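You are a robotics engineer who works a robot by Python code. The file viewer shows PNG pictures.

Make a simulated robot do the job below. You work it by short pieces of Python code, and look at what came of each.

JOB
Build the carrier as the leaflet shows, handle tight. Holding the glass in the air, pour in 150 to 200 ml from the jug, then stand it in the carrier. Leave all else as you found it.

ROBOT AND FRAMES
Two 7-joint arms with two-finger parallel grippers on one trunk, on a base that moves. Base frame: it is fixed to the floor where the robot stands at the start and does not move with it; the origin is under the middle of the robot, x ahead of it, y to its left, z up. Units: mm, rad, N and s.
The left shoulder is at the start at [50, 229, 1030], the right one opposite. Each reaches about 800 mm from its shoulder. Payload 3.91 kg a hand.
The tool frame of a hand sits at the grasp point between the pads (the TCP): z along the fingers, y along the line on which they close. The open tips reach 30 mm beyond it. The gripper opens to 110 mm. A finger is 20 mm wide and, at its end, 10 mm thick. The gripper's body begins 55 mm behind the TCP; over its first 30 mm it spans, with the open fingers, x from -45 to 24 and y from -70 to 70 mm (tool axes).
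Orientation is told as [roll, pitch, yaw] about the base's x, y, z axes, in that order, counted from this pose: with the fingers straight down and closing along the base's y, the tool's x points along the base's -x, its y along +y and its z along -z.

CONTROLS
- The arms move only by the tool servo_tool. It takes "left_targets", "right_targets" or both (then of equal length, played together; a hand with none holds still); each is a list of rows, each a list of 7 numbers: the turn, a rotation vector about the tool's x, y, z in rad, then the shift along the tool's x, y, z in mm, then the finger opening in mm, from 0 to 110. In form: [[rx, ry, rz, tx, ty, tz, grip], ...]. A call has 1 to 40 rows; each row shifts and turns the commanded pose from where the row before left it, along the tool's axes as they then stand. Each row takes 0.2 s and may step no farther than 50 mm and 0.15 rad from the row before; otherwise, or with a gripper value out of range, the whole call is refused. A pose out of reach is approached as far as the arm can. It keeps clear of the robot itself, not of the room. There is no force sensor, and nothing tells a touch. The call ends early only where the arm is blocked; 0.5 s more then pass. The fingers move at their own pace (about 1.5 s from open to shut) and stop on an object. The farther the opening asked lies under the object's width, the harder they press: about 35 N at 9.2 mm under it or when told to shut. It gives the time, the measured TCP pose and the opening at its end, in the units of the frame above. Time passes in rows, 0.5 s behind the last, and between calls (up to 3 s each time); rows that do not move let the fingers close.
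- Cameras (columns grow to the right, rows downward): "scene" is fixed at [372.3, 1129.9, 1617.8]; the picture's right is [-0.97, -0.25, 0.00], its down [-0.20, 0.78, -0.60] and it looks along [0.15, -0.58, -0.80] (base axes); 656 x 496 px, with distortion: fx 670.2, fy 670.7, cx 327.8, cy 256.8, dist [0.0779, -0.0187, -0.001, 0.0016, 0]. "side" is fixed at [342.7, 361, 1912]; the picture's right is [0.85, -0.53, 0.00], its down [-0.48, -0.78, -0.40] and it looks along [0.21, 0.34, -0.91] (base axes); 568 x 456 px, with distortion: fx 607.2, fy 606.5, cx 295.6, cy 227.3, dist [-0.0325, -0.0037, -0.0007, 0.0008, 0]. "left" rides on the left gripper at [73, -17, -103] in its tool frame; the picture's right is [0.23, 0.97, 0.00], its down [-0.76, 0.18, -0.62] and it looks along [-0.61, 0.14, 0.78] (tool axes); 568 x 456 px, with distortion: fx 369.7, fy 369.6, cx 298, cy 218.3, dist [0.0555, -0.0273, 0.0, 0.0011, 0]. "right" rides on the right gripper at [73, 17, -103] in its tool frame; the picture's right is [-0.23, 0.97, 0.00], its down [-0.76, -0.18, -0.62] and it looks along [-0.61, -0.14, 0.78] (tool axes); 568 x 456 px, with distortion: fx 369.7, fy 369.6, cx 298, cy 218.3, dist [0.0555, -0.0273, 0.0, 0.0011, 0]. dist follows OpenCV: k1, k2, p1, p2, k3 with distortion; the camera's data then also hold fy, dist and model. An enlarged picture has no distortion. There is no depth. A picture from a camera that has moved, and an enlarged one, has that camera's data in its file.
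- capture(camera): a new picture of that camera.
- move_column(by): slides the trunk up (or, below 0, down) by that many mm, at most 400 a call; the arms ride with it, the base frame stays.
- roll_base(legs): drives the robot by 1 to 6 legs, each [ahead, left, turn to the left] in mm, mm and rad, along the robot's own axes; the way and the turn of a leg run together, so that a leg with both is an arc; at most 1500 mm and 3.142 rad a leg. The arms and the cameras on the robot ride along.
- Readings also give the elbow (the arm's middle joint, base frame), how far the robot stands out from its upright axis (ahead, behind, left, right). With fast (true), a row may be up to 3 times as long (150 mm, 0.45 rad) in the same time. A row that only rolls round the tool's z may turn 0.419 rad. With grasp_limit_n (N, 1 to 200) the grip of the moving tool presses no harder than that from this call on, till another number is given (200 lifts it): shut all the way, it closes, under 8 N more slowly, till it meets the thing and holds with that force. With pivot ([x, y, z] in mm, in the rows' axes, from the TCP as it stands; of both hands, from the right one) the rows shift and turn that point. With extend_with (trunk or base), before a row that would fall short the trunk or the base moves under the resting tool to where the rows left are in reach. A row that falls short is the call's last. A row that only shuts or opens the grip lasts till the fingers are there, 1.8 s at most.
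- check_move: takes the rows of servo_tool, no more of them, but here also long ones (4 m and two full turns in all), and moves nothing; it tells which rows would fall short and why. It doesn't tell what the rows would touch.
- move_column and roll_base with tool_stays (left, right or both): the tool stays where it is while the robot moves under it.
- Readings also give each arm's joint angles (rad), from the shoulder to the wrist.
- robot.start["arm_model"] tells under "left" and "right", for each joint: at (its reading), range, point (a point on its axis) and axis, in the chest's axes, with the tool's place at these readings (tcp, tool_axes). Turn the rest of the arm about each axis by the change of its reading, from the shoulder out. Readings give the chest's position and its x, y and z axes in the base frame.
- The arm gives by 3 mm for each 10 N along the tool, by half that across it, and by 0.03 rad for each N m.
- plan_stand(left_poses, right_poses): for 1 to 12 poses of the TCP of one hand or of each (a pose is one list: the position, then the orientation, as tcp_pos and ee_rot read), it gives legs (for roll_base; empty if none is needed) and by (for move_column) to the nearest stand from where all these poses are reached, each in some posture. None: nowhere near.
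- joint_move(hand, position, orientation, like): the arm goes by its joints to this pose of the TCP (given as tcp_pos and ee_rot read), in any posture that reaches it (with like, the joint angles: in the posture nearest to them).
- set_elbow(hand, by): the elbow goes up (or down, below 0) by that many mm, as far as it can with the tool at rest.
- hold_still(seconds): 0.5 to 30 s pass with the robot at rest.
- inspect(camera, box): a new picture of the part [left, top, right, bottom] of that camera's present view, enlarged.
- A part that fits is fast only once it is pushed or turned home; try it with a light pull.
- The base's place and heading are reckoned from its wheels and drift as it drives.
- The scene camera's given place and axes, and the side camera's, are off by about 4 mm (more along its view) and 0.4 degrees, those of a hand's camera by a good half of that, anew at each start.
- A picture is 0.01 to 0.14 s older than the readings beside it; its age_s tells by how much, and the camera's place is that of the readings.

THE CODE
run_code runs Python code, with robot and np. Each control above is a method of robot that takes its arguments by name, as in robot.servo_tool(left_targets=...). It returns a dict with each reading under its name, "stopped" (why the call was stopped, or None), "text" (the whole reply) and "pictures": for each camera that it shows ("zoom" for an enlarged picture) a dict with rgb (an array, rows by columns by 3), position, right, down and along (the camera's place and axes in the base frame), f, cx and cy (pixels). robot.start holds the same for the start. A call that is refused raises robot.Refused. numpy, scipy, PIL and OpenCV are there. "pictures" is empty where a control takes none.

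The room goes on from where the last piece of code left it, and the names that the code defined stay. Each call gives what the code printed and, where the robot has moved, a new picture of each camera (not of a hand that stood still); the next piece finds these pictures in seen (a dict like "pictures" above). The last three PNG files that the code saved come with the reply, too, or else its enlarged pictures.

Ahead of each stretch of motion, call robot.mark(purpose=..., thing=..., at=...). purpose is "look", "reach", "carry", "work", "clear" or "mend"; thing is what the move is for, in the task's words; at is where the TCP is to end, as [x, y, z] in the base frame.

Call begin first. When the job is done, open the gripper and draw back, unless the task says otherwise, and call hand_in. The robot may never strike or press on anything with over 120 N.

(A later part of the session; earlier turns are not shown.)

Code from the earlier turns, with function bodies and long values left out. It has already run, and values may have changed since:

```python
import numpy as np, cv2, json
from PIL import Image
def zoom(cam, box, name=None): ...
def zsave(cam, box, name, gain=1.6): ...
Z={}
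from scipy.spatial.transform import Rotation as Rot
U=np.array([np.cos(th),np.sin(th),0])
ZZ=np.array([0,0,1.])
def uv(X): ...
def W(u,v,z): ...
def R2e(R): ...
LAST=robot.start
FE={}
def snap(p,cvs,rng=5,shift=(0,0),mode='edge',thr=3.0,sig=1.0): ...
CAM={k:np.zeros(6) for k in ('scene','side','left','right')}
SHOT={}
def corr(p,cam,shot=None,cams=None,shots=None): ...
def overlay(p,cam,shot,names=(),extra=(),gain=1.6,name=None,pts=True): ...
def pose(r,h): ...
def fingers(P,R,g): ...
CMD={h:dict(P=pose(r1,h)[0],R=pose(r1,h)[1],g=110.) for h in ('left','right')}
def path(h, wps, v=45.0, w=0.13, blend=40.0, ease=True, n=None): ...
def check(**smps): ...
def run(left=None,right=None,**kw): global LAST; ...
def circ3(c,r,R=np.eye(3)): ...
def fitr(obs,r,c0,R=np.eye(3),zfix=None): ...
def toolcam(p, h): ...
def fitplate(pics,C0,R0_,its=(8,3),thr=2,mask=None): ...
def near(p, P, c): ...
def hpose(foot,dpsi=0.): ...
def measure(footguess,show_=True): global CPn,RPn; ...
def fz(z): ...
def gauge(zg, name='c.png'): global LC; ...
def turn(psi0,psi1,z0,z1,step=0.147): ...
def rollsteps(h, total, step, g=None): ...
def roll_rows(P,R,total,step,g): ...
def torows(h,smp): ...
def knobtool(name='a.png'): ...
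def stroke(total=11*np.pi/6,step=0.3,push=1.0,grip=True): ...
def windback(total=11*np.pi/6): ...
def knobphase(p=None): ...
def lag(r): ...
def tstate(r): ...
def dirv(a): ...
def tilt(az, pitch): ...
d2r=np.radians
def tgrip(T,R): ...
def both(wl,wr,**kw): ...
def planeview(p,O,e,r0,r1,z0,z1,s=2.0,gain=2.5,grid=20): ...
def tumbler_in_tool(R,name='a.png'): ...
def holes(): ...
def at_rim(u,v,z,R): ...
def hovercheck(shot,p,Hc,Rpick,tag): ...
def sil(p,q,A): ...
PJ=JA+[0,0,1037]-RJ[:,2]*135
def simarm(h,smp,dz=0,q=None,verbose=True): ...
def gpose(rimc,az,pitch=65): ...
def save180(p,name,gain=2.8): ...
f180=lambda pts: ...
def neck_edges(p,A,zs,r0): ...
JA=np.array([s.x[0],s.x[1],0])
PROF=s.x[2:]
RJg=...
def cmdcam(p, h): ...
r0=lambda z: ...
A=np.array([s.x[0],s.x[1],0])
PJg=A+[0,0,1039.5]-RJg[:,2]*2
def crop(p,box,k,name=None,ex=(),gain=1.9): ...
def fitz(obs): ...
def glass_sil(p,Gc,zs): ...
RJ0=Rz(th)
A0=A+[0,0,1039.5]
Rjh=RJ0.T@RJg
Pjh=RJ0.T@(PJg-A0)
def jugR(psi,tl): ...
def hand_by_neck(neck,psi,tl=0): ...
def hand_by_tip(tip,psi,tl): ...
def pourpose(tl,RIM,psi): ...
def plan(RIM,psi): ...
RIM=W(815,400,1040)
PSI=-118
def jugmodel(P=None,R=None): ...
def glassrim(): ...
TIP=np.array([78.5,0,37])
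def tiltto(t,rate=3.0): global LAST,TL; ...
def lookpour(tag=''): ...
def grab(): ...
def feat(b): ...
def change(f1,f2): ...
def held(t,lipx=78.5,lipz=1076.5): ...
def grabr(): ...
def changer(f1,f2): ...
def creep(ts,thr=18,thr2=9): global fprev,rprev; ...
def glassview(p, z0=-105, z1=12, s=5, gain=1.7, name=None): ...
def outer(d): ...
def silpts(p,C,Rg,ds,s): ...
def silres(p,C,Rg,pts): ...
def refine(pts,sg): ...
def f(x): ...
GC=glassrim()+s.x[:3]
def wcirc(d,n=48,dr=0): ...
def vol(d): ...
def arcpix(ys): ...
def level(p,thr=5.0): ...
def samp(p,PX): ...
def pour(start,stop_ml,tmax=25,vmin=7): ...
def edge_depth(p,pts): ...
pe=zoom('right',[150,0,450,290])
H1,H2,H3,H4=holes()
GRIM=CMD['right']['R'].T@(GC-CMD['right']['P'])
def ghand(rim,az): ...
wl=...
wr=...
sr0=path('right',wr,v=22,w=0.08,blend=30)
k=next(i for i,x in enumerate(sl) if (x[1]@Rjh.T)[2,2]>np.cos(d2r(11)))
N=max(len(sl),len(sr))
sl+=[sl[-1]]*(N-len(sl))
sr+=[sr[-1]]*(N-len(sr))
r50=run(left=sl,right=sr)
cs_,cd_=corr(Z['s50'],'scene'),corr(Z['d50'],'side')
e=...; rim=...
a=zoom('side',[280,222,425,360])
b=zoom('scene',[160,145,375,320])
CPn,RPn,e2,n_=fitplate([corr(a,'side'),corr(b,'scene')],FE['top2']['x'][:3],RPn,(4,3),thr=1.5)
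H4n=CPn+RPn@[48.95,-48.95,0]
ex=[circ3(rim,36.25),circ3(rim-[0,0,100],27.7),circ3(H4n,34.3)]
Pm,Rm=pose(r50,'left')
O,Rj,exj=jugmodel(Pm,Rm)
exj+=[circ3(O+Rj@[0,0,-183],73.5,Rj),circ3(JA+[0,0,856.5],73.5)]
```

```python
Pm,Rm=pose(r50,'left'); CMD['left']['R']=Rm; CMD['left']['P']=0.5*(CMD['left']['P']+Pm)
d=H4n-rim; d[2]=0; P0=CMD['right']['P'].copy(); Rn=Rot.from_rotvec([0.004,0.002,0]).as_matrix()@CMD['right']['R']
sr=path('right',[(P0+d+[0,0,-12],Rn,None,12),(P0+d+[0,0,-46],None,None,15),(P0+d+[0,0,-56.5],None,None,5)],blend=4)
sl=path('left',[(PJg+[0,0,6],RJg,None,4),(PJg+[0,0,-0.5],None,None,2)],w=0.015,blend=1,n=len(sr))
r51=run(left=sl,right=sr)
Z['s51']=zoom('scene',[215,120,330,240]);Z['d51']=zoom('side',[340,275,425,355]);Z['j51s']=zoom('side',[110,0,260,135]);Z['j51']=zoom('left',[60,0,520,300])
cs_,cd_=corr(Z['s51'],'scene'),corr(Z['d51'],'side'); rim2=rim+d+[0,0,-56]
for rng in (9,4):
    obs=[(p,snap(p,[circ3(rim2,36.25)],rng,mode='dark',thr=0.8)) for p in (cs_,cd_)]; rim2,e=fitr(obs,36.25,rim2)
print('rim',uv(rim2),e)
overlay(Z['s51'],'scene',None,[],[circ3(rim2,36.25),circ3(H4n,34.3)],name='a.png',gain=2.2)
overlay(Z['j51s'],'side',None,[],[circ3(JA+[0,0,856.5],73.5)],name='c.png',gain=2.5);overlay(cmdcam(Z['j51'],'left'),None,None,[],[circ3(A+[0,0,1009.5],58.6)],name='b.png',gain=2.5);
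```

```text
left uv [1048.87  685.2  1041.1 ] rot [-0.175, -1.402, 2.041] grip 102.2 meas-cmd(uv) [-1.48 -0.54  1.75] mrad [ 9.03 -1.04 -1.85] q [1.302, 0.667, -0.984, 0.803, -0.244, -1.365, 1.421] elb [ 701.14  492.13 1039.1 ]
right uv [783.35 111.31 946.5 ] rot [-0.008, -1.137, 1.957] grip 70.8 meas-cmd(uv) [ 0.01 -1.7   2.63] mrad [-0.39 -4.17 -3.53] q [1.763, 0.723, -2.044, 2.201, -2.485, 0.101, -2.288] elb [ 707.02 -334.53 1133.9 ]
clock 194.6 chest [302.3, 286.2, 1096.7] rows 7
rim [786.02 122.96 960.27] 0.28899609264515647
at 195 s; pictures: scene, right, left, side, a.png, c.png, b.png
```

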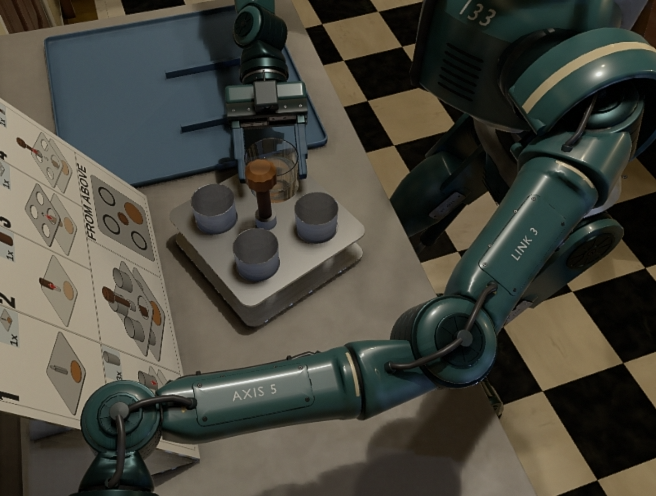

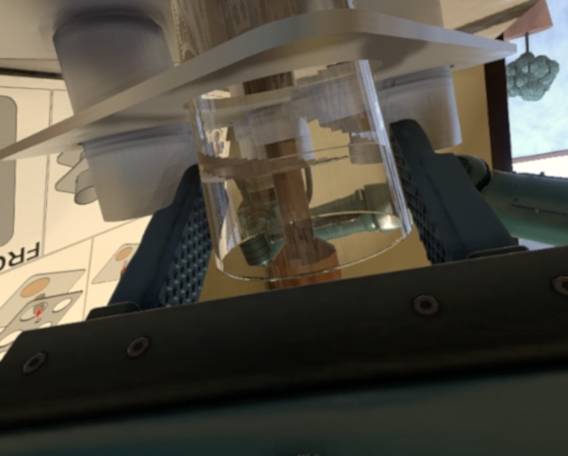

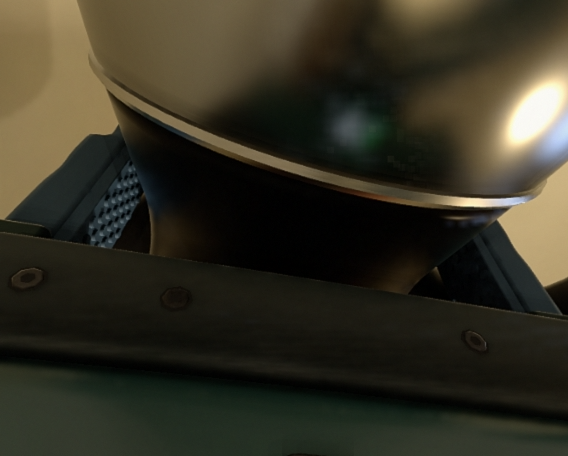

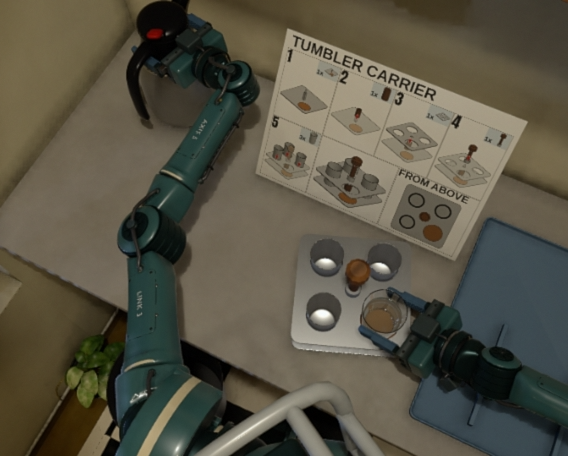

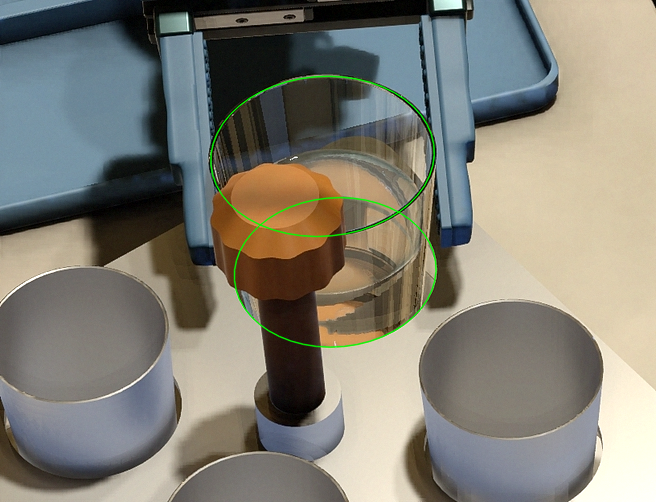

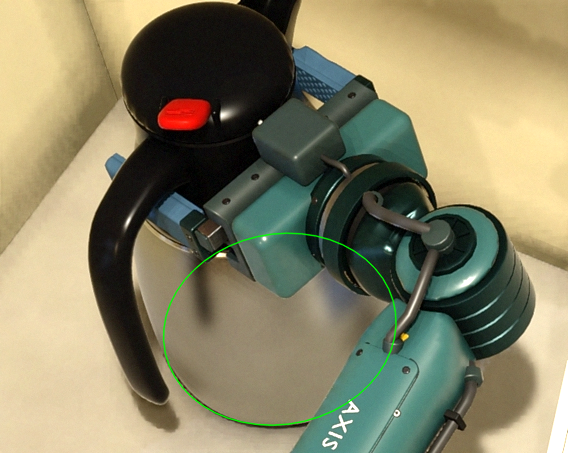

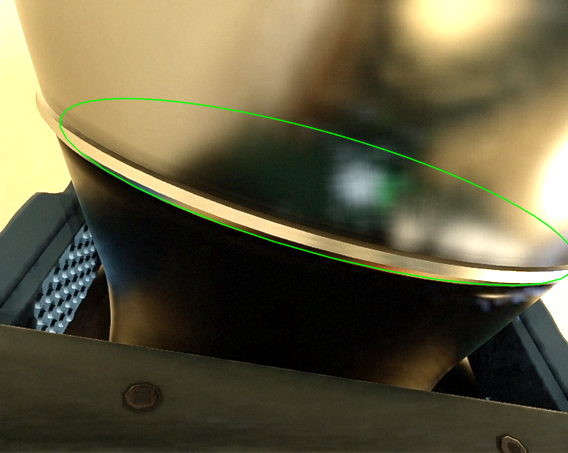

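```python
sr=path('right',[(CMD['right']['P']+W(-0.3,0.5,-3),None,None,2)],n=2); sl=path('left',[(CMD['left']['P']+[0,0,-2.5],None,None,2)],n=2)
r52=run(left=sl,right=sr)
Z['s52']=zoom('scene',[215,120,330,240]);Z['d52']=zoom('side',[340,275,425,355]);Z['j52s']=zoom('side',[110,0,260,135])
cs_,cd_=corr(Z['s52'],'scene'),corr(Z['d52'],'side'); rim3=rim2-[0,0,1.5]
for rng in (7,4):
    obs=[(p,snap(p,[circ3(rim3,36.25)],rng,mode='dark',thr=0.8)) for p in (cs_,cd_)]; rim3,e=fitr(obs,36.25,rim3)
print('rim',uv(rim3),e)
def redc(p):
    im=p['rgb'].astype(float); m=(im[...,0]>60)&(im[...,0]>3*im[...,1]); ys,xs=np.nonzero(m); return np.array([xs.mean(),ys.mean()])
print('lever px',[redc(Z[k]) for k in ('j45s','j46s','j47s','j51s','j52s')])
overlay(Z['j52s'],'side',None,[],[circ3(JA+[0,0,856.5],73.5)],name='c.png',gain=2.5);
```

```text
left uv [1047.7   683.33 1040.3 ] rot [-0.186, -1.414, 2.052] grip 102.2 meas-cmd(uv) [-2.64 -2.4   3.45] mrad [20.51  2.88 -1.73] q [1.297, 0.665, -0.988, 0.803, -0.253, -1.365, 1.428] elb [ 699.75  491.59 1039.7 ]
right uv [783.24 111.5  946.1 ] rot [-0.014, -1.147, 1.961] grip 70.8 meas-cmd(uv) [ 0.2  -2.01  5.23] mrad [ 9.81 -2.67 -5.  ] q [1.749, 0.724, -2.035, 2.197, -2.492, 0.101, -2.292] elb [ 705.88 -333.34 1134.7 ]
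clock 195.3 chest [302.9, 285.1, 1096.4] rows 2
rim [785.87 123.04 960.38] 0.2950556620167575
lever px [array([183.09, 117.12]), array([183.17, 116.76]), array([175.75,  85.37]), array([182.97, 114.23]), array([185.76, 117.49])]
at 195 s; pictures: scene, side, c.png
```

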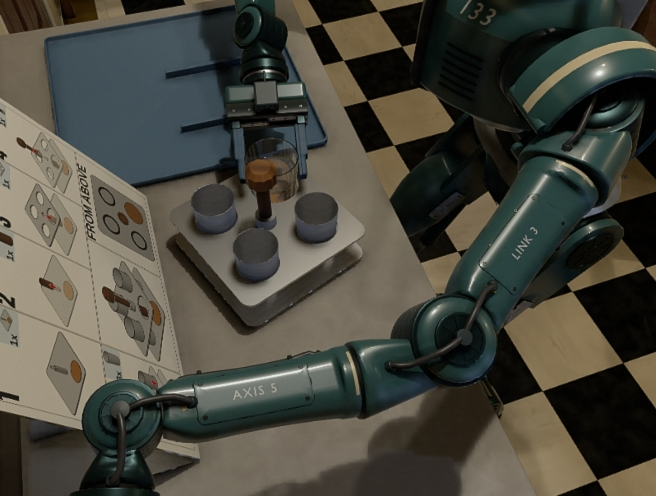

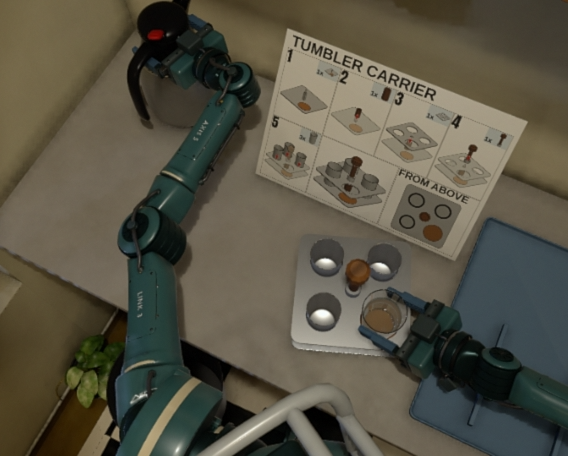

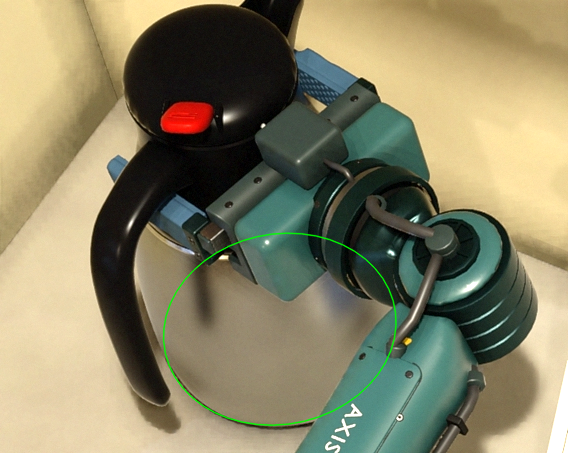

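```python
robot.mark(purpose='clear',thing='glass and jug',at=[float(x) for x in CMD['right']['P']-CMD['right']['R'][:,2]*80+[0,0,40]])
PL_=CMD['left']['P']+[0,0,3.0];RL_=CMD['left']['R'].copy();PR_=CMD['right']['P']+[0,0,4];RR_=CMD['right']['R'].copy()
r53=run(left=[(PL_,RL_,80.),(PL_,RL_,110.)],right=[(PR_,RR_,64.),(PR_,RR_,86.)])
Z['j53']=zoom('left',[60,0,520,300]);Z['j53s']=zoom('side',[110,0,260,135]);print(redc(Z['j53s']))
cc=cmdcam(Z['j53'],'left')
E=neck_edges(cc,A,np.arange(1014,1040,2.),r0 if callable(r0) else (lambda z: np.interp(z,[1005,1045,1050,1080],[60,46.7,46.2,46.2])))
overlay(cc,None,None,[],[circ3(A+[0,0,1009.5],58.6)],name='b.png',gain=2.5);overlay(Z['j53s'],'side',None,[],[circ3(JA+[0,0,856.5],73.5)],name='c.png',gain=2.5)
Image.fromarray(np.clip(255*(Z['j45']['rgb']/255*2.5)**0.9,0,255).astype(np.uint8)).save('a.png')
```

```text
left uv [1049.24  685.79 1040.5 ] rot [-0.138, -1.361, 2.004] grip 110.0 meas-cmd(uv) [-1.11  0.06  0.65] mrad [-30.88 -12.71  -2.43] q [1.311, 0.661, -0.967, 0.789, -0.216, -1.363, 1.395] elb [ 702.06  494.74 1041.7 ]
right uv [783.85 112.3  943.9 ] rot [-0.01, -1.138, 1.957] grip 85.8 meas-cmd(uv) [ 0.81 -1.21 -0.97] mrad [ 0.85 -4.57 -5.34] q [1.752, 0.721, -2.042, 2.199, -2.489, 0.105, -2.29] elb [ 705.11 -332.87 1130.5 ]
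clock 196.9 chest [303.1, 287.2, 1095.5] rows 2
[187.92 121.97]
at 197 s; pictures: scene, right, left, side, b.png, c.png, a.png
```

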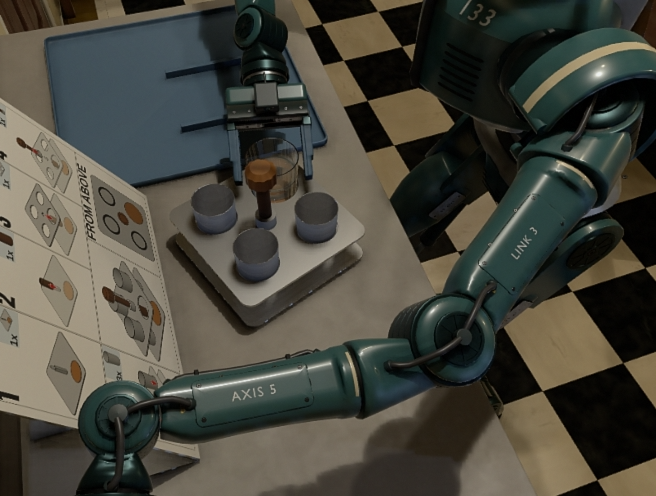

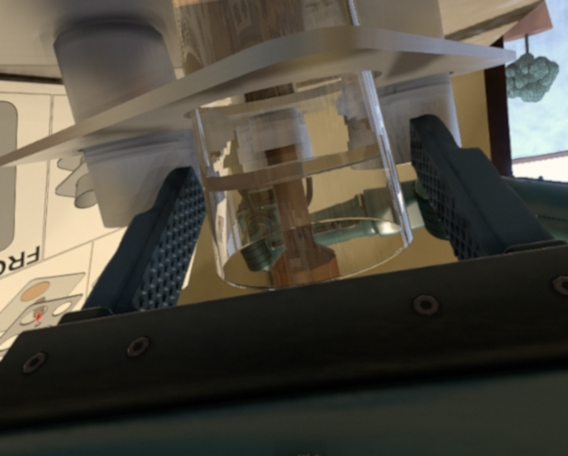

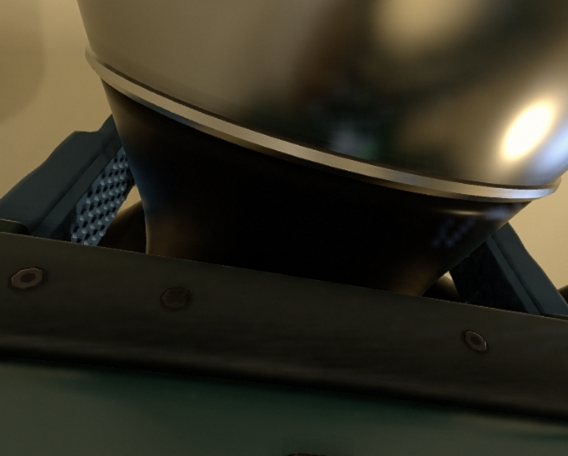

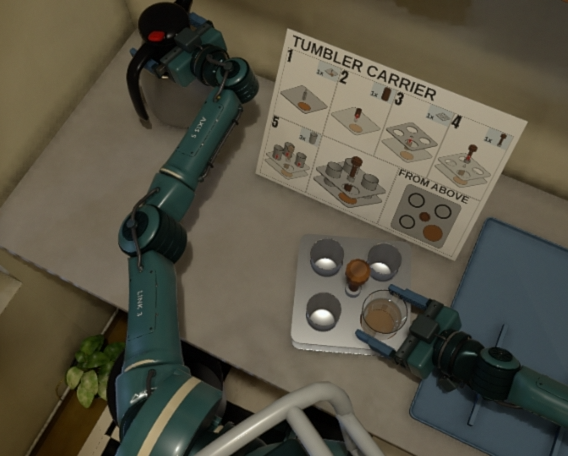

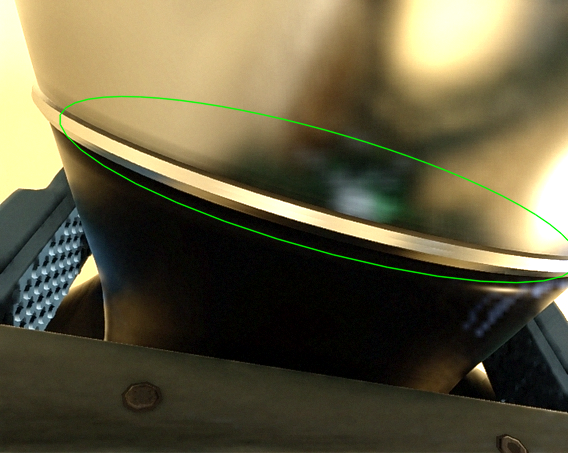

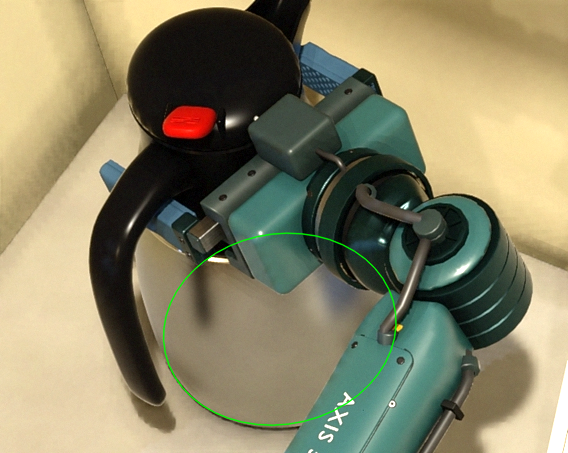

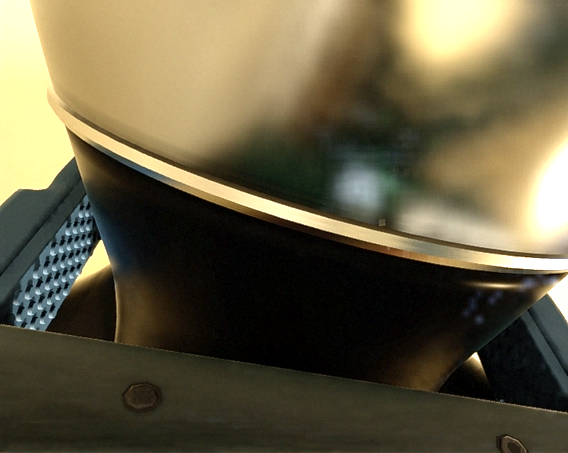

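```python
import inspect as _i
for h in ('left','right'):
    P,R=pose(r53,h)
    print(h,uv(P),uv(CMD[h]['P']),CMD[h]['g'])
    print(np.round(R,3)); print(np.round(CMD[h]['R'],3))
print(r53['text'])
from PIL import Image
for c in ('scene','left','right'):
    p=robot.capture(camera=c)['pictures'][c]
    Image.fromarray(p['rgb']).save(f'/tmp/now_{c}.png')
```

```text
left [1049.24  685.79 1040.5 ] [1050.34  685.73 1039.85] 110.0
[[ 0.09 -0.95 -0.28]
 [-0.19 -0.29  0.94]
 [-0.98 -0.03 -0.21]]
[[ 0.07 -0.95 -0.29]
 [-0.16 -0.29  0.94]
 [-0.98 -0.03 -0.17]]
right [783.85 112.3  943.9 ] [783.04 113.51 944.87] 86.0
[[ 0.16 -0.93 -0.33]
 [-0.39 -0.37  0.84]
 [-0.91 -0.   -0.42]]
[[ 0.16 -0.93 -0.34]
 [-0.39 -0.37  0.84]
 [-0.91  0.   -0.42]]
clock: 196.9
left_tcp_pos: [528.1, 1136.8, 1040.5]
left_ee_rot: [-0.138, -1.361, 2.004]
left_grip_width: 110.0
left_joint angles: [1.311, 0.661, -0.967, 0.789, -0.216, -1.363, 1.395]
left_elbow: [334.4, 791.1, 1041.7]
right_tcp_pos: [606.0, 509.7, 943.9]
right_ee_rot: [-0.01, -1.138, 1.957]
right_grip_width: 85.8
right_joint angles: [1.752, 0.721, -2.042, 2.199, -2.489, 0.105, -2.29]
right_elbow: [774.5, 90.2, 1130.5]
left joints allow a turn about the tool's z of: [4.712, -1.745]
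right joints allow a turn about the tool's z of: [6.283, -1.047]
trunk travel left (down, up): [-315.0, 188.0]
robot x, y, heading: [299.7, 288.4, 0.571]
stands out: [720.0, 295.0, 643.0, 489.0]
chest position: [303.1, 287.2, 1095.5]
chest axes: [[0.8421, 0.5394, -0.0006], [-0.5394, 0.8421, -0.0005], [0.0002, 0.0007, 1.0]]
at 197 s; pictures: now_scene.png, now_left.png, now_right.png
```

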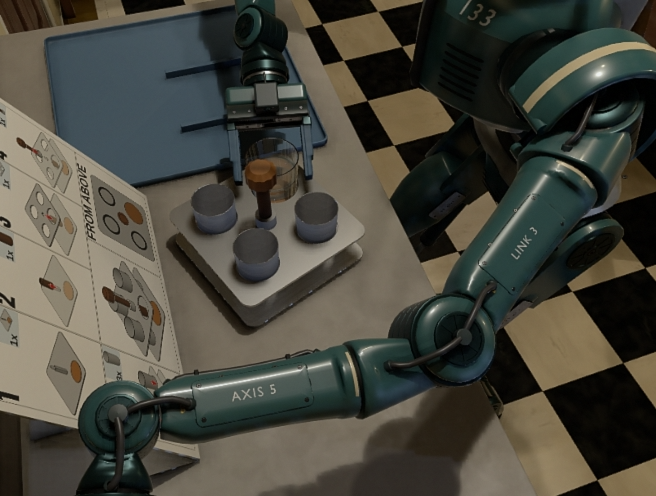

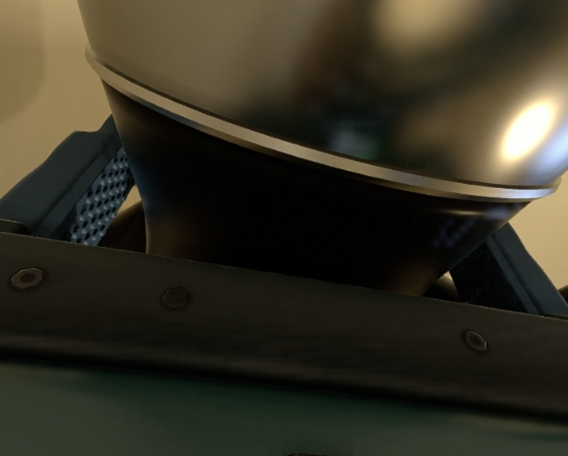

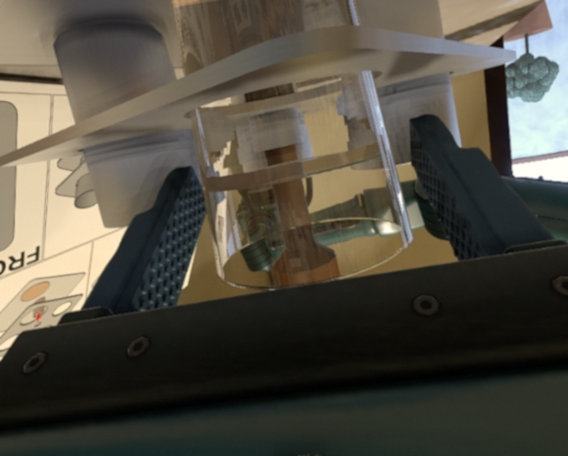

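```python
Pl,Rl=pose(r53,'left'); Pr,Rr=pose(r53,'right')
CMD['left']['R']=Rl; CMD['left']['P']=Pl
print('PJ',uv(PJ))
zl=Rl[:,2]; zr=CMD['right']['R'][:,2]
L=path('left',[(Pl-zl*72,Rl,110,14),(W(1012,575,1082),tilt(d2r*73 if not callable(d2r) else d2r(73), d2r*74 if not callable(d2r) else d2r(74)),110,24),(W(935,545,1135),tilt(d2r*60 if not callable(d2r) else d2r(60), d2r*70 if not callable(d2r) else d2r(70)),110,32)],blend=20)
Pr0=CMD['right']['P']; Rr0=CMD['right']['R']
Rt=path('right',[(Pr0-zr*62,Rr0,86,14),(Pr0-zr*95+ZZ*70+U*15,Rr0,86,20)],blend=20,n=len(L))
print(len(L),len(Rt))
for (P,R,g),(P2,R2,g2) in zip(L,Rt):
    cam=P+R@np.array([73,-17,-103.]); 
    print(uv(P).round(),'tip',uv(P+R[:,2]*30).round(),'cam',uv(cam).round(),'leaf gap',round(963+(uv(cam)[2]-852)*.58-uv(cam)[0]),'| R',uv(P2).round())
c=check(left=L,right=Rt)
```

```text
PJ [1011.02  566.53 1083.17]
12 12
[1048.  681. 1041.] tip [1056.  710. 1035.] cam [1036.  565.  992.] leaf gap 8 | R [782. 110. 946.]
[1045.  669. 1044.] tip [1052.  698. 1038.] cam [1033.  553.  994.] leaf gap 13 | R [781. 101. 951.]
[1041.  656. 1047.] tip [1049.  685. 1041.] cam [1029.  539.  997.] leaf gap 18 | R [779.  90. 956.]
[1038.  643. 1050.] tip [1045.  671. 1044.] cam [1026.  526. 1000.] leaf gap 23 | R [777.  79. 961.]
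[1034.  630. 1053.] tip [1042.  658. 1047.] cam [1022.  513. 1003.] leaf gap 28 | R [775.  69. 966.]
[1029.  615. 1058.] tip [1037.  643. 1051.] cam [1017.  498. 1009.] leaf gap 37 | R [774.  59. 974.]
[1022.  597. 1068.] tip [1030.  625. 1061.] cam [1007.  479. 1022.] leaf gap 55 | R [775.  52. 987.]
[1012.  579. 1080.] tip [1021.  607. 1072.] cam [ 993.  460. 1038.] leaf gap 78 | R [ 777.   46. 1004.]
[ 991.  567. 1096.] tip [1001.  594. 1088.] cam [ 965.  449. 1057.] leaf gap 117 | R [ 779.   41. 1020.]
[ 966.  557. 1114.] tip [ 978.  583. 1104.] cam [ 931.  440. 1077.] leaf gap 162 | R [ 781.   35. 1036.]
[ 943.  548. 1129.] tip [ 957.  573. 1119.] cam [ 900.  433. 1095.] leaf gap 204 | R [ 783.   30. 1050.]
[ 935.  545. 1135.] tip [ 949.  569. 1125.] cam [ 889.  431. 1102.] leaf gap 219 | R [ 783.   29. 1055.]
check: every row is in reach
at 197 s; pictures: scene, side
```

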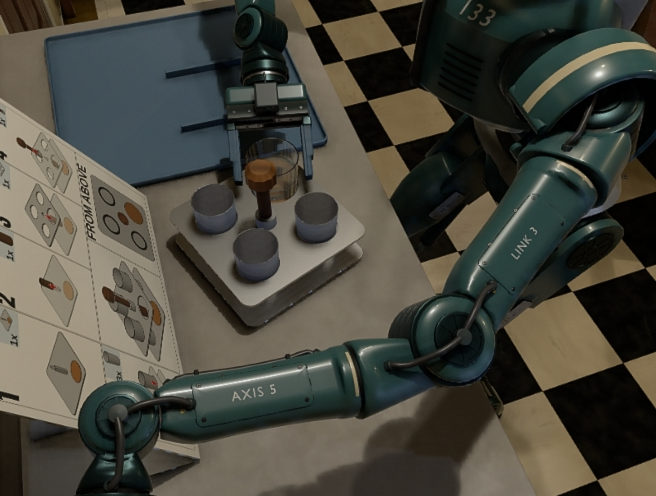

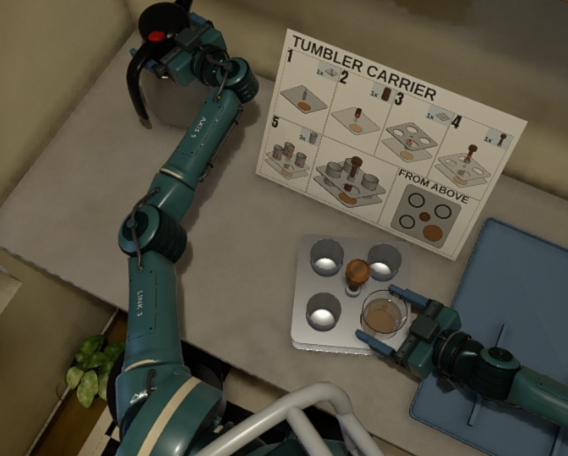

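```python
dg=np.pi/180
L=path('left',[(Pl-zl*66,Rl,110,13),(W(1011,572,1084),tilt(72*dg,70*dg),110,22),(W(935,545,1135),tilt(60*dg,68*dg),110,30)],blend=20)
Rt=path('right',[(Pr0-zr*62,Rr0,86,14),(Pr0-zr*95+ZZ*70+U*15,Rr0,86,20)],blend=20,n=len(L))
for (P,R,g) in L:
    cam=P+R@np.array([73,-17,-103.]); print(uv(P).round(),'cam',uv(cam).round(),'gap',round(963+(uv(cam)[2]-852)*.58-uv(cam)[0]))
c=check(left=L,right=Rt)
simarm('left',L); simarm('right',Rt)
if 'every row' in c['text']:
    robot.mark(purpose='clear',thing='jug and glass',at=[float(x) for x in L[-1][0]])
    r54=run(left=L,right=Rt)
```

```text
[1048.  682. 1041.] cam [1036.  565.  992.] gap 8
[1045.  671. 1044.] cam [1033.  554.  994.] gap 12
[1042.  659. 1046.] cam [1030.  543.  997.] gap 17
[1039.  647. 1049.] cam [1027.  531.  999.] gap 21
[1036.  635. 1052.] cam [1024.  519. 1002.] gap 26
[1031.  622. 1056.] cam [1019.  505. 1007.] gap 34
[1025.  606. 1064.] cam [1010.  488. 1020.] gap 51
[1018.  589. 1074.] cam [ 999.  469. 1036.] gap 70
[1008.  573. 1086.] cam [ 985.  452. 1052.] gap 94
[ 987.  563. 1100.] cam [ 957.  444. 1068.] gap 131
[ 964.  555. 1116.] cam [ 926.  437. 1085.] gap 172
[ 943.  548. 1130.] cam [ 898.  432. 1100.] gap 209
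[ 935.  545. 1135.] cam [ 888.  430. 1106.] gap 222
check: every row is in reach
left [ 1.26  0.91 -0.77  1.79  0.13 -1.96  1.09] maxerr 0.0 elbow [ 648.47  552.18 1046.39] wrist [ 846.97  392.47 1206.17]
right [ 2.55  0.83 -2.57  2.27 -2.66 -0.33 -1.81] maxerr 0.0 elbow [ 600.49 -363.76 1267.11] wrist [ 753.11 -141.42 1134.1 ]
left uv [ 936.76  544.73 1133.4 ] rot [0.01, -1.183, 1.595] grip 110.0 meas-cmd(uv) [ 1.76 -0.27 -1.6 ] mrad [-3.93  3.65  0.07] q [1.246, 0.906, -0.763, 1.78, 0.119, -1.962, 1.084] elb [ 646.95  549.45 1045.6 ]
right uv [ 783.67   29.35 1053.5 ] rot [-0.01, -1.136, 1.958] grip 85.8 meas-cmd(uv) [ 0.6   0.81 -1.14] mrad [-1.   -5.33 -4.34] q [2.545, 0.827, -2.56, 2.272, -2.667, -0.316, -1.812] elb [ 600.86 -366.9  1269.3 ]
clock 199.9 chest [303.3, 287.3, 1095.2] rows 13
at 200 s; pictures: scene, right, left, side
```

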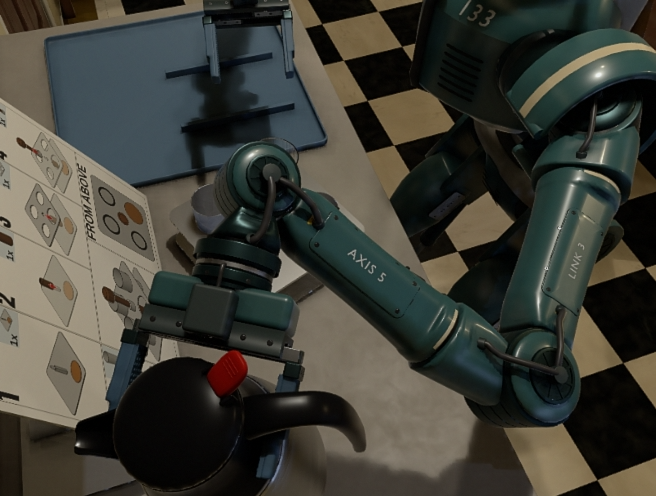

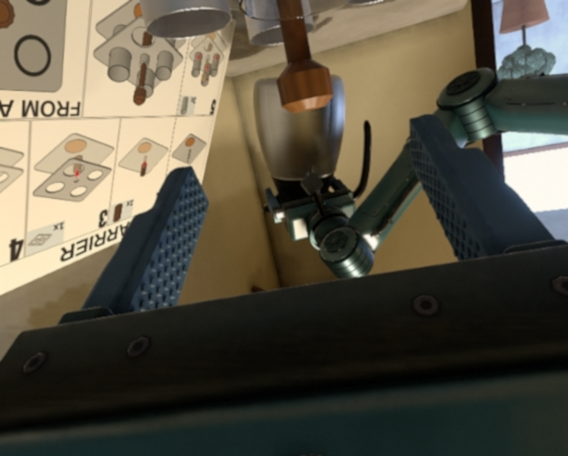

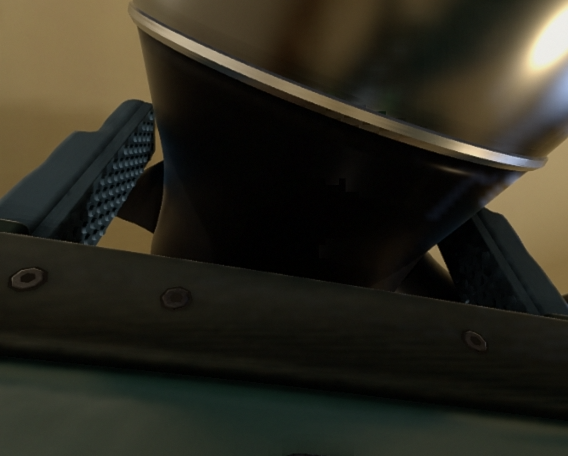

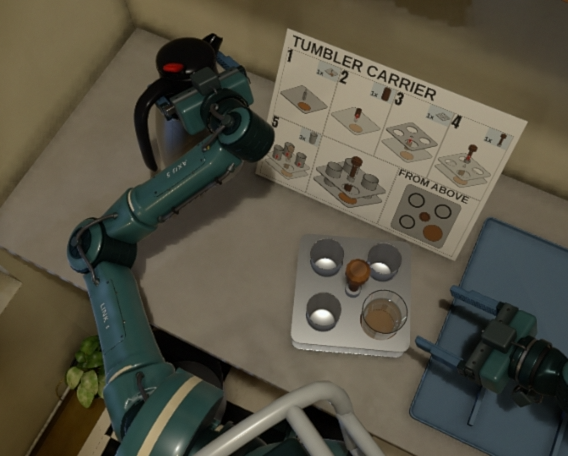

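```python
prev={c:seen[c]['rgb'].copy() for c in seen}
zsave('scene',[50,250,390,496],'/tmp/j_scene.png',1.8)
zsave('right',[220,40,400,290],'/tmp/j_right.png',1.6)
zsave('side',[110,10,290,190],'/tmp/j_side.png',1.8)
p=robot.capture(camera='left')
print(p['text'])
print('left diff',np.abs(p['pictures']['left']['rgb'].astype(float)-prev['left']).mean())
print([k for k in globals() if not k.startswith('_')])
```

```text
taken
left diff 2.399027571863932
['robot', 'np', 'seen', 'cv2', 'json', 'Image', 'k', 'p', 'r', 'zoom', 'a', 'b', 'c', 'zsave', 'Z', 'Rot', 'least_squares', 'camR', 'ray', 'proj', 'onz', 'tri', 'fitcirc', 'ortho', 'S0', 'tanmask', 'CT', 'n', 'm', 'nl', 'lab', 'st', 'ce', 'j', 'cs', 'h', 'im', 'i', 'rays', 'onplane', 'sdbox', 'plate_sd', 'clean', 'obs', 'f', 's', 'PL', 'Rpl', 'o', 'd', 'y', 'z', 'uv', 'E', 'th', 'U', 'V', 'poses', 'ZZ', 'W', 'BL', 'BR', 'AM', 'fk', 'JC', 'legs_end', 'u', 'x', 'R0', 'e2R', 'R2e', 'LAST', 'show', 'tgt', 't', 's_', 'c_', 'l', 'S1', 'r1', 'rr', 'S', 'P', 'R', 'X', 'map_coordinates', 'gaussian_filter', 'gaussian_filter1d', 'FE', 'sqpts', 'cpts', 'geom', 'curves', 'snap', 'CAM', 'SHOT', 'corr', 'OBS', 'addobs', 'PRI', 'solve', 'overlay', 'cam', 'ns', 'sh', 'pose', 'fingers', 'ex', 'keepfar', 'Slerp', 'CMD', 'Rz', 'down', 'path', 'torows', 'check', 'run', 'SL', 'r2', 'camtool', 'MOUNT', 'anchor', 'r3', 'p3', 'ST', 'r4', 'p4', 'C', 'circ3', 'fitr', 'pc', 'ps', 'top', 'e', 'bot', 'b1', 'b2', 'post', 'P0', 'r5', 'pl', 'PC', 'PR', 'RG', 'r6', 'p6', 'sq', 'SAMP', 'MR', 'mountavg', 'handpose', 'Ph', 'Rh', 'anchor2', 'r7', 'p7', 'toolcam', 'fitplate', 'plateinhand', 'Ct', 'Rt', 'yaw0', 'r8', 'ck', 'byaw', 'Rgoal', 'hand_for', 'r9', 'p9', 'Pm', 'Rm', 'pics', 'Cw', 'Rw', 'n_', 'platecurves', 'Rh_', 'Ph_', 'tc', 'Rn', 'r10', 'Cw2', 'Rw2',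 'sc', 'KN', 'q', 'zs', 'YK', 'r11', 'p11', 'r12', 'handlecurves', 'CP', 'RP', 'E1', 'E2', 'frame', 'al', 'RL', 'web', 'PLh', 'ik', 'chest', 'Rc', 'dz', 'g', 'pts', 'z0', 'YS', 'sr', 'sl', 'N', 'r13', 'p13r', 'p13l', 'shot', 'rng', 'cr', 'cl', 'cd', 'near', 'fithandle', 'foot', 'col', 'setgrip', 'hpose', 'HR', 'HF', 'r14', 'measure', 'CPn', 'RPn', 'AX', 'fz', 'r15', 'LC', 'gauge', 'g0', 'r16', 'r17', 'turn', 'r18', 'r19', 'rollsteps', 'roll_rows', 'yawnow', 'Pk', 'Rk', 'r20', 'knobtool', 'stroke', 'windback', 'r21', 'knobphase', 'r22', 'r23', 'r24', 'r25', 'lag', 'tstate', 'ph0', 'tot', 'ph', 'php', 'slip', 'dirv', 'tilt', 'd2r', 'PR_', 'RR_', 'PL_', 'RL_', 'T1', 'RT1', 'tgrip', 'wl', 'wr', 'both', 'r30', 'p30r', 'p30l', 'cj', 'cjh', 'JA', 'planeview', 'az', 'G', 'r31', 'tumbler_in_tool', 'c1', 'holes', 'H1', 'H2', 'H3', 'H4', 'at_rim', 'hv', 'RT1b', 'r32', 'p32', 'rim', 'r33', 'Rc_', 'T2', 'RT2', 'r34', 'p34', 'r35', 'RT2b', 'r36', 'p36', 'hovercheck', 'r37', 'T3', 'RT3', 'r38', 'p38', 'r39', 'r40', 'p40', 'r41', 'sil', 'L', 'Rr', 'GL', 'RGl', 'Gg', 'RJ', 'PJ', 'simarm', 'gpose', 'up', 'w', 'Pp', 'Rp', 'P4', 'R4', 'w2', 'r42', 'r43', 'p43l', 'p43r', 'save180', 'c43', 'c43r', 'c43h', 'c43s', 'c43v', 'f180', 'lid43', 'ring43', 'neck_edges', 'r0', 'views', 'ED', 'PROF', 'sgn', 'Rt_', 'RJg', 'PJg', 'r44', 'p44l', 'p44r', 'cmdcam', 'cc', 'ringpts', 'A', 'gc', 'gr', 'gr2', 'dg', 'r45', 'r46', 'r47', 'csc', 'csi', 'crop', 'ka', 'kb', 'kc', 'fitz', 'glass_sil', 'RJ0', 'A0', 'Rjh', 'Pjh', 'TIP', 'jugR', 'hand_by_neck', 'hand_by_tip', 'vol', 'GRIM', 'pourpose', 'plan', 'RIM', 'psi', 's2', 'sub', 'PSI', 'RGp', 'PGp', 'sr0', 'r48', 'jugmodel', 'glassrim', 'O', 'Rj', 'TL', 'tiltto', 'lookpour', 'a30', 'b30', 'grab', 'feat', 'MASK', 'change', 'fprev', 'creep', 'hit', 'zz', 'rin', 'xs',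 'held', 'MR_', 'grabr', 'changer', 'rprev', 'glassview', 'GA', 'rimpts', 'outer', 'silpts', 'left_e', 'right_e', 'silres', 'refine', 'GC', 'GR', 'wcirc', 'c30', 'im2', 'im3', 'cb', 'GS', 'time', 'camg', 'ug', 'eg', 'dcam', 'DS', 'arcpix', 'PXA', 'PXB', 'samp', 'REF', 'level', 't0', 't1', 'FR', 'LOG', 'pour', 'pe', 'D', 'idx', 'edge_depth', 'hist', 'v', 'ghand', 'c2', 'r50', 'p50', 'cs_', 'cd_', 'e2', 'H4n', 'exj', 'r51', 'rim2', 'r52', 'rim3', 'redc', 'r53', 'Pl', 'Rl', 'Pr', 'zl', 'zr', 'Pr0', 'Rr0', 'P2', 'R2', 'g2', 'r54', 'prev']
at 200 s; pictures: j_scene.png, j_right.png, j_side.png
```

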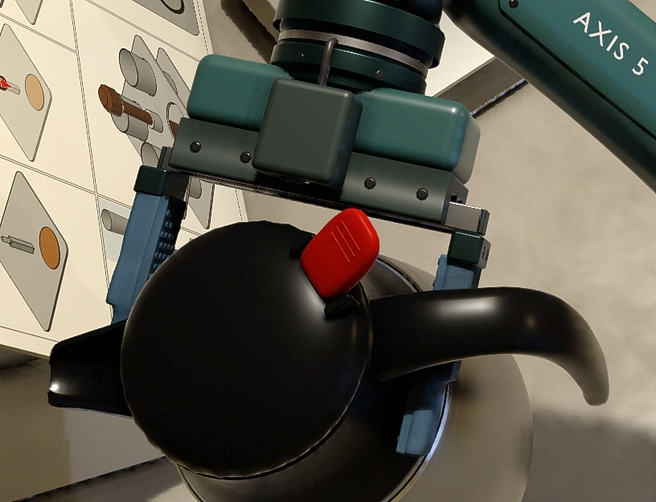

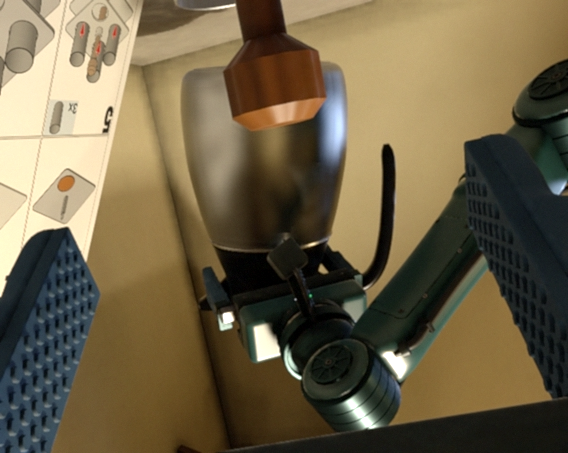

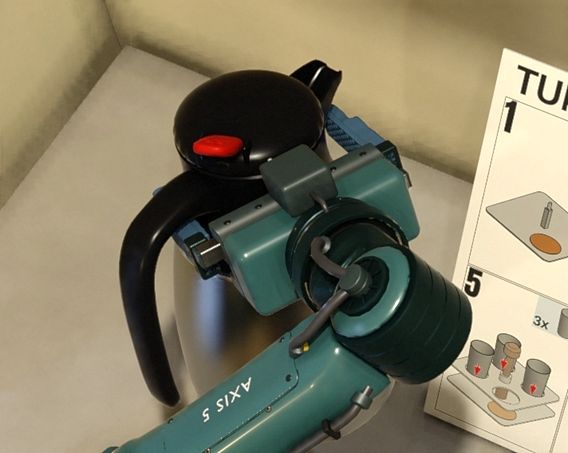

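```python
for n_ in ('r43','r44','r45','r46','r47','r48','r50','r51','r52','r53','r54'):
    r_=globals()[n_]
    if 'left_tcp_pos' in r_:
        P,R=pose(r_,'left'); z_=R[:,2]
        print(n_,r_['clock'],uv(P),'grip',r_['left_grip_width'],'az',round(np.degrees(np.arctan2(uv(z_)[1],uv(z_)[0])),1),'down',round(np.degrees(np.arcsin(-z_[2])),1),'y tilt',round(np.degrees(np.arcsin(R[2,1])),1),'mrad vs RJg (tool)',(1000*Rot.from_matrix(RJg.T@R).as_rotvec()).round(0), r_['stopped'])
print('JA',JA,'A',A,'A0',A0,'PJg',uv(PJg),'Pjh',Pjh,'\nRjh',Rjh,'\nTIP',TIP,'\nPROF',PROF,'\nRJ0',RJ0)
```

```text
r43 136.0 [1010.84  567.39 1082.5 ] grip 108.6 az 71.9 down 20.0 y tilt -0.0 mrad vs RJg (tool) [ 50. 175.  40.] None
r44 137.5 [1034.61  625.04 1051.8 ] grip 109.4 az 75.3 down 9.8 y tilt -1.5 mrad vs RJg (tool) [-6. -4. -2.] None
r45 139.3 [1050.61  686.11 1040.4 ] grip 109.4 az 75.3 down 9.9 y tilt -1.5 mrad vs RJg (tool) [-5. -2. -2.] None
r46 140.4 [1048.78  687.14 1039.2 ] grip 102.2 az 75.4 down 9.8 y tilt -1.6 mrad vs RJg (tool) [-6. -3. -4.] None
r47 142.6 [1049.88  686.45 1062.6 ] grip 102.1 az 75.2 down 10.0 y tilt -1.5 mrad vs RJg (tool) [-4. -1. -1.] None
r48 149.0 [ 873.59  512.91 1090.4 ] grip 102.0 az -41.0 down 12.2 y tilt 8.0 mrad vs RJg (tool) [1997.  -92.  498.] None
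r50 192.5 [1050.48  686.66 1053.4 ] grip 102.2 az 75.4 down 8.0 y tilt -1.8 mrad vs RJg (tool) [ -6. -35.  -7.] None
r51 194.6 [1048.87  685.2  1041.1 ] grip 102.2 az 74.9 down 9.5 y tilt -1.7 mrad vs RJg (tool) [ 3. -8. -3.] None
r52 195.3 [1047.7   683.33 1040.3 ] grip 102.2 az 74.9 down 8.8 y tilt -1.7 mrad vs RJg (tool) [  3. -20.  -3.] None
r53 196.9 [1049.24  685.79 1040.5 ] grip 110.0 az 74.8 down 11.9 y tilt -1.6 mrad vs RJg (tool) [ 2. 33. -3.] None
r54 199.9 [ 936.76  544.73 1133.4 ] grip 110.0 az 60.1 down 22.2 y tilt 0.2 mrad vs RJg (tool) [248. 215. 102.] None
JA [ 528.46 1139.35    0.  ] A [ 528.5  1139.22    0.  ] A0 [ 528.5  1139.22 1039.5 ] PJg [1050.34  685.73 1039.85] Pjh [-0.51 -1.9   0.35] 
Rjh [[-0.02 -0.97  0.25]
 [-0.17  0.25  0.95]
 [-0.98 -0.03 -0.17]] 
TIP [78.5  0.  37. ] 
PROF [51.7  -3.35  0.  ] 
RJ0 [[ 0.85 -0.53  0.  ]
 [ 0.53  0.85  0.  ]
 [ 0.    0.    1.  ]]
at 200 s; pictures: none, as the robot has not moved
```

```python
P54,R54=pose(r54,'left')
zs_=zoom('scene',[50,250,390,496]); zd_=zoom('side',[110,10,290,190]); zr_=zoom('right',[220,40,400,290]); pl_=robot.capture(camera='left')['pictures']['left']
O,Rj,cur=jugmodel(P54,R54)
print(uv(O),uv(Rj[:,2]),uv(Rj[:,0]))
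print(SHOT.keys(), CAM)
ex_=cur+fingers(P54,R54,110)
def big(im,k=2): return cv2.resize(im,None,fx=k,fy=k,interpolation=cv2.INTER_CUBIC)
Image.fromarray(big(overlay(zs_,'scene',None,extra=ex_,gain=3,pts=False))).save('/tmp/o1.png')
Image.fromarray(big(overlay(zd_,'side',None,extra=ex_,gain=2.5,pts=False))).save('/tmp/o2.png')
tl_=toolcam(pl_,'left'); 
Image.fromarray(big(overlay(tl_,None,None,extra=[(c-P54)@R54 for c in ex_],gain=3,pts=False))).save('/tmp/o3.png')
```

```text
[ 937.68  546.33 1132.64] [0.13 0.17 0.98] [ 0.96 -0.27 -0.08]
dict_keys(['r1', 'l1', 'r2', 'r4', 'r6', 'r11', 'l13', 'r13', 'r30', 'r32', 'r34', 'r36', 'r38', 'r40']) {'scene': array([ 14.88,   2.59,  -0.03,  -4.43,  -7.94, -13.05]), 'side': array([ -2.6 ,   2.7 ,  -0.98,   0.15,  -8.33, -18.15]), 'left': array([-0.93,  0.97,  0.92,  0.83, -0.54,  3.04]), 'right': array([-1.31, -2.17, -0.15,  2.6 ,  0.71,  0.4 ])}
at 200 s; pictures: o1.png, o2.png, o3.png
```

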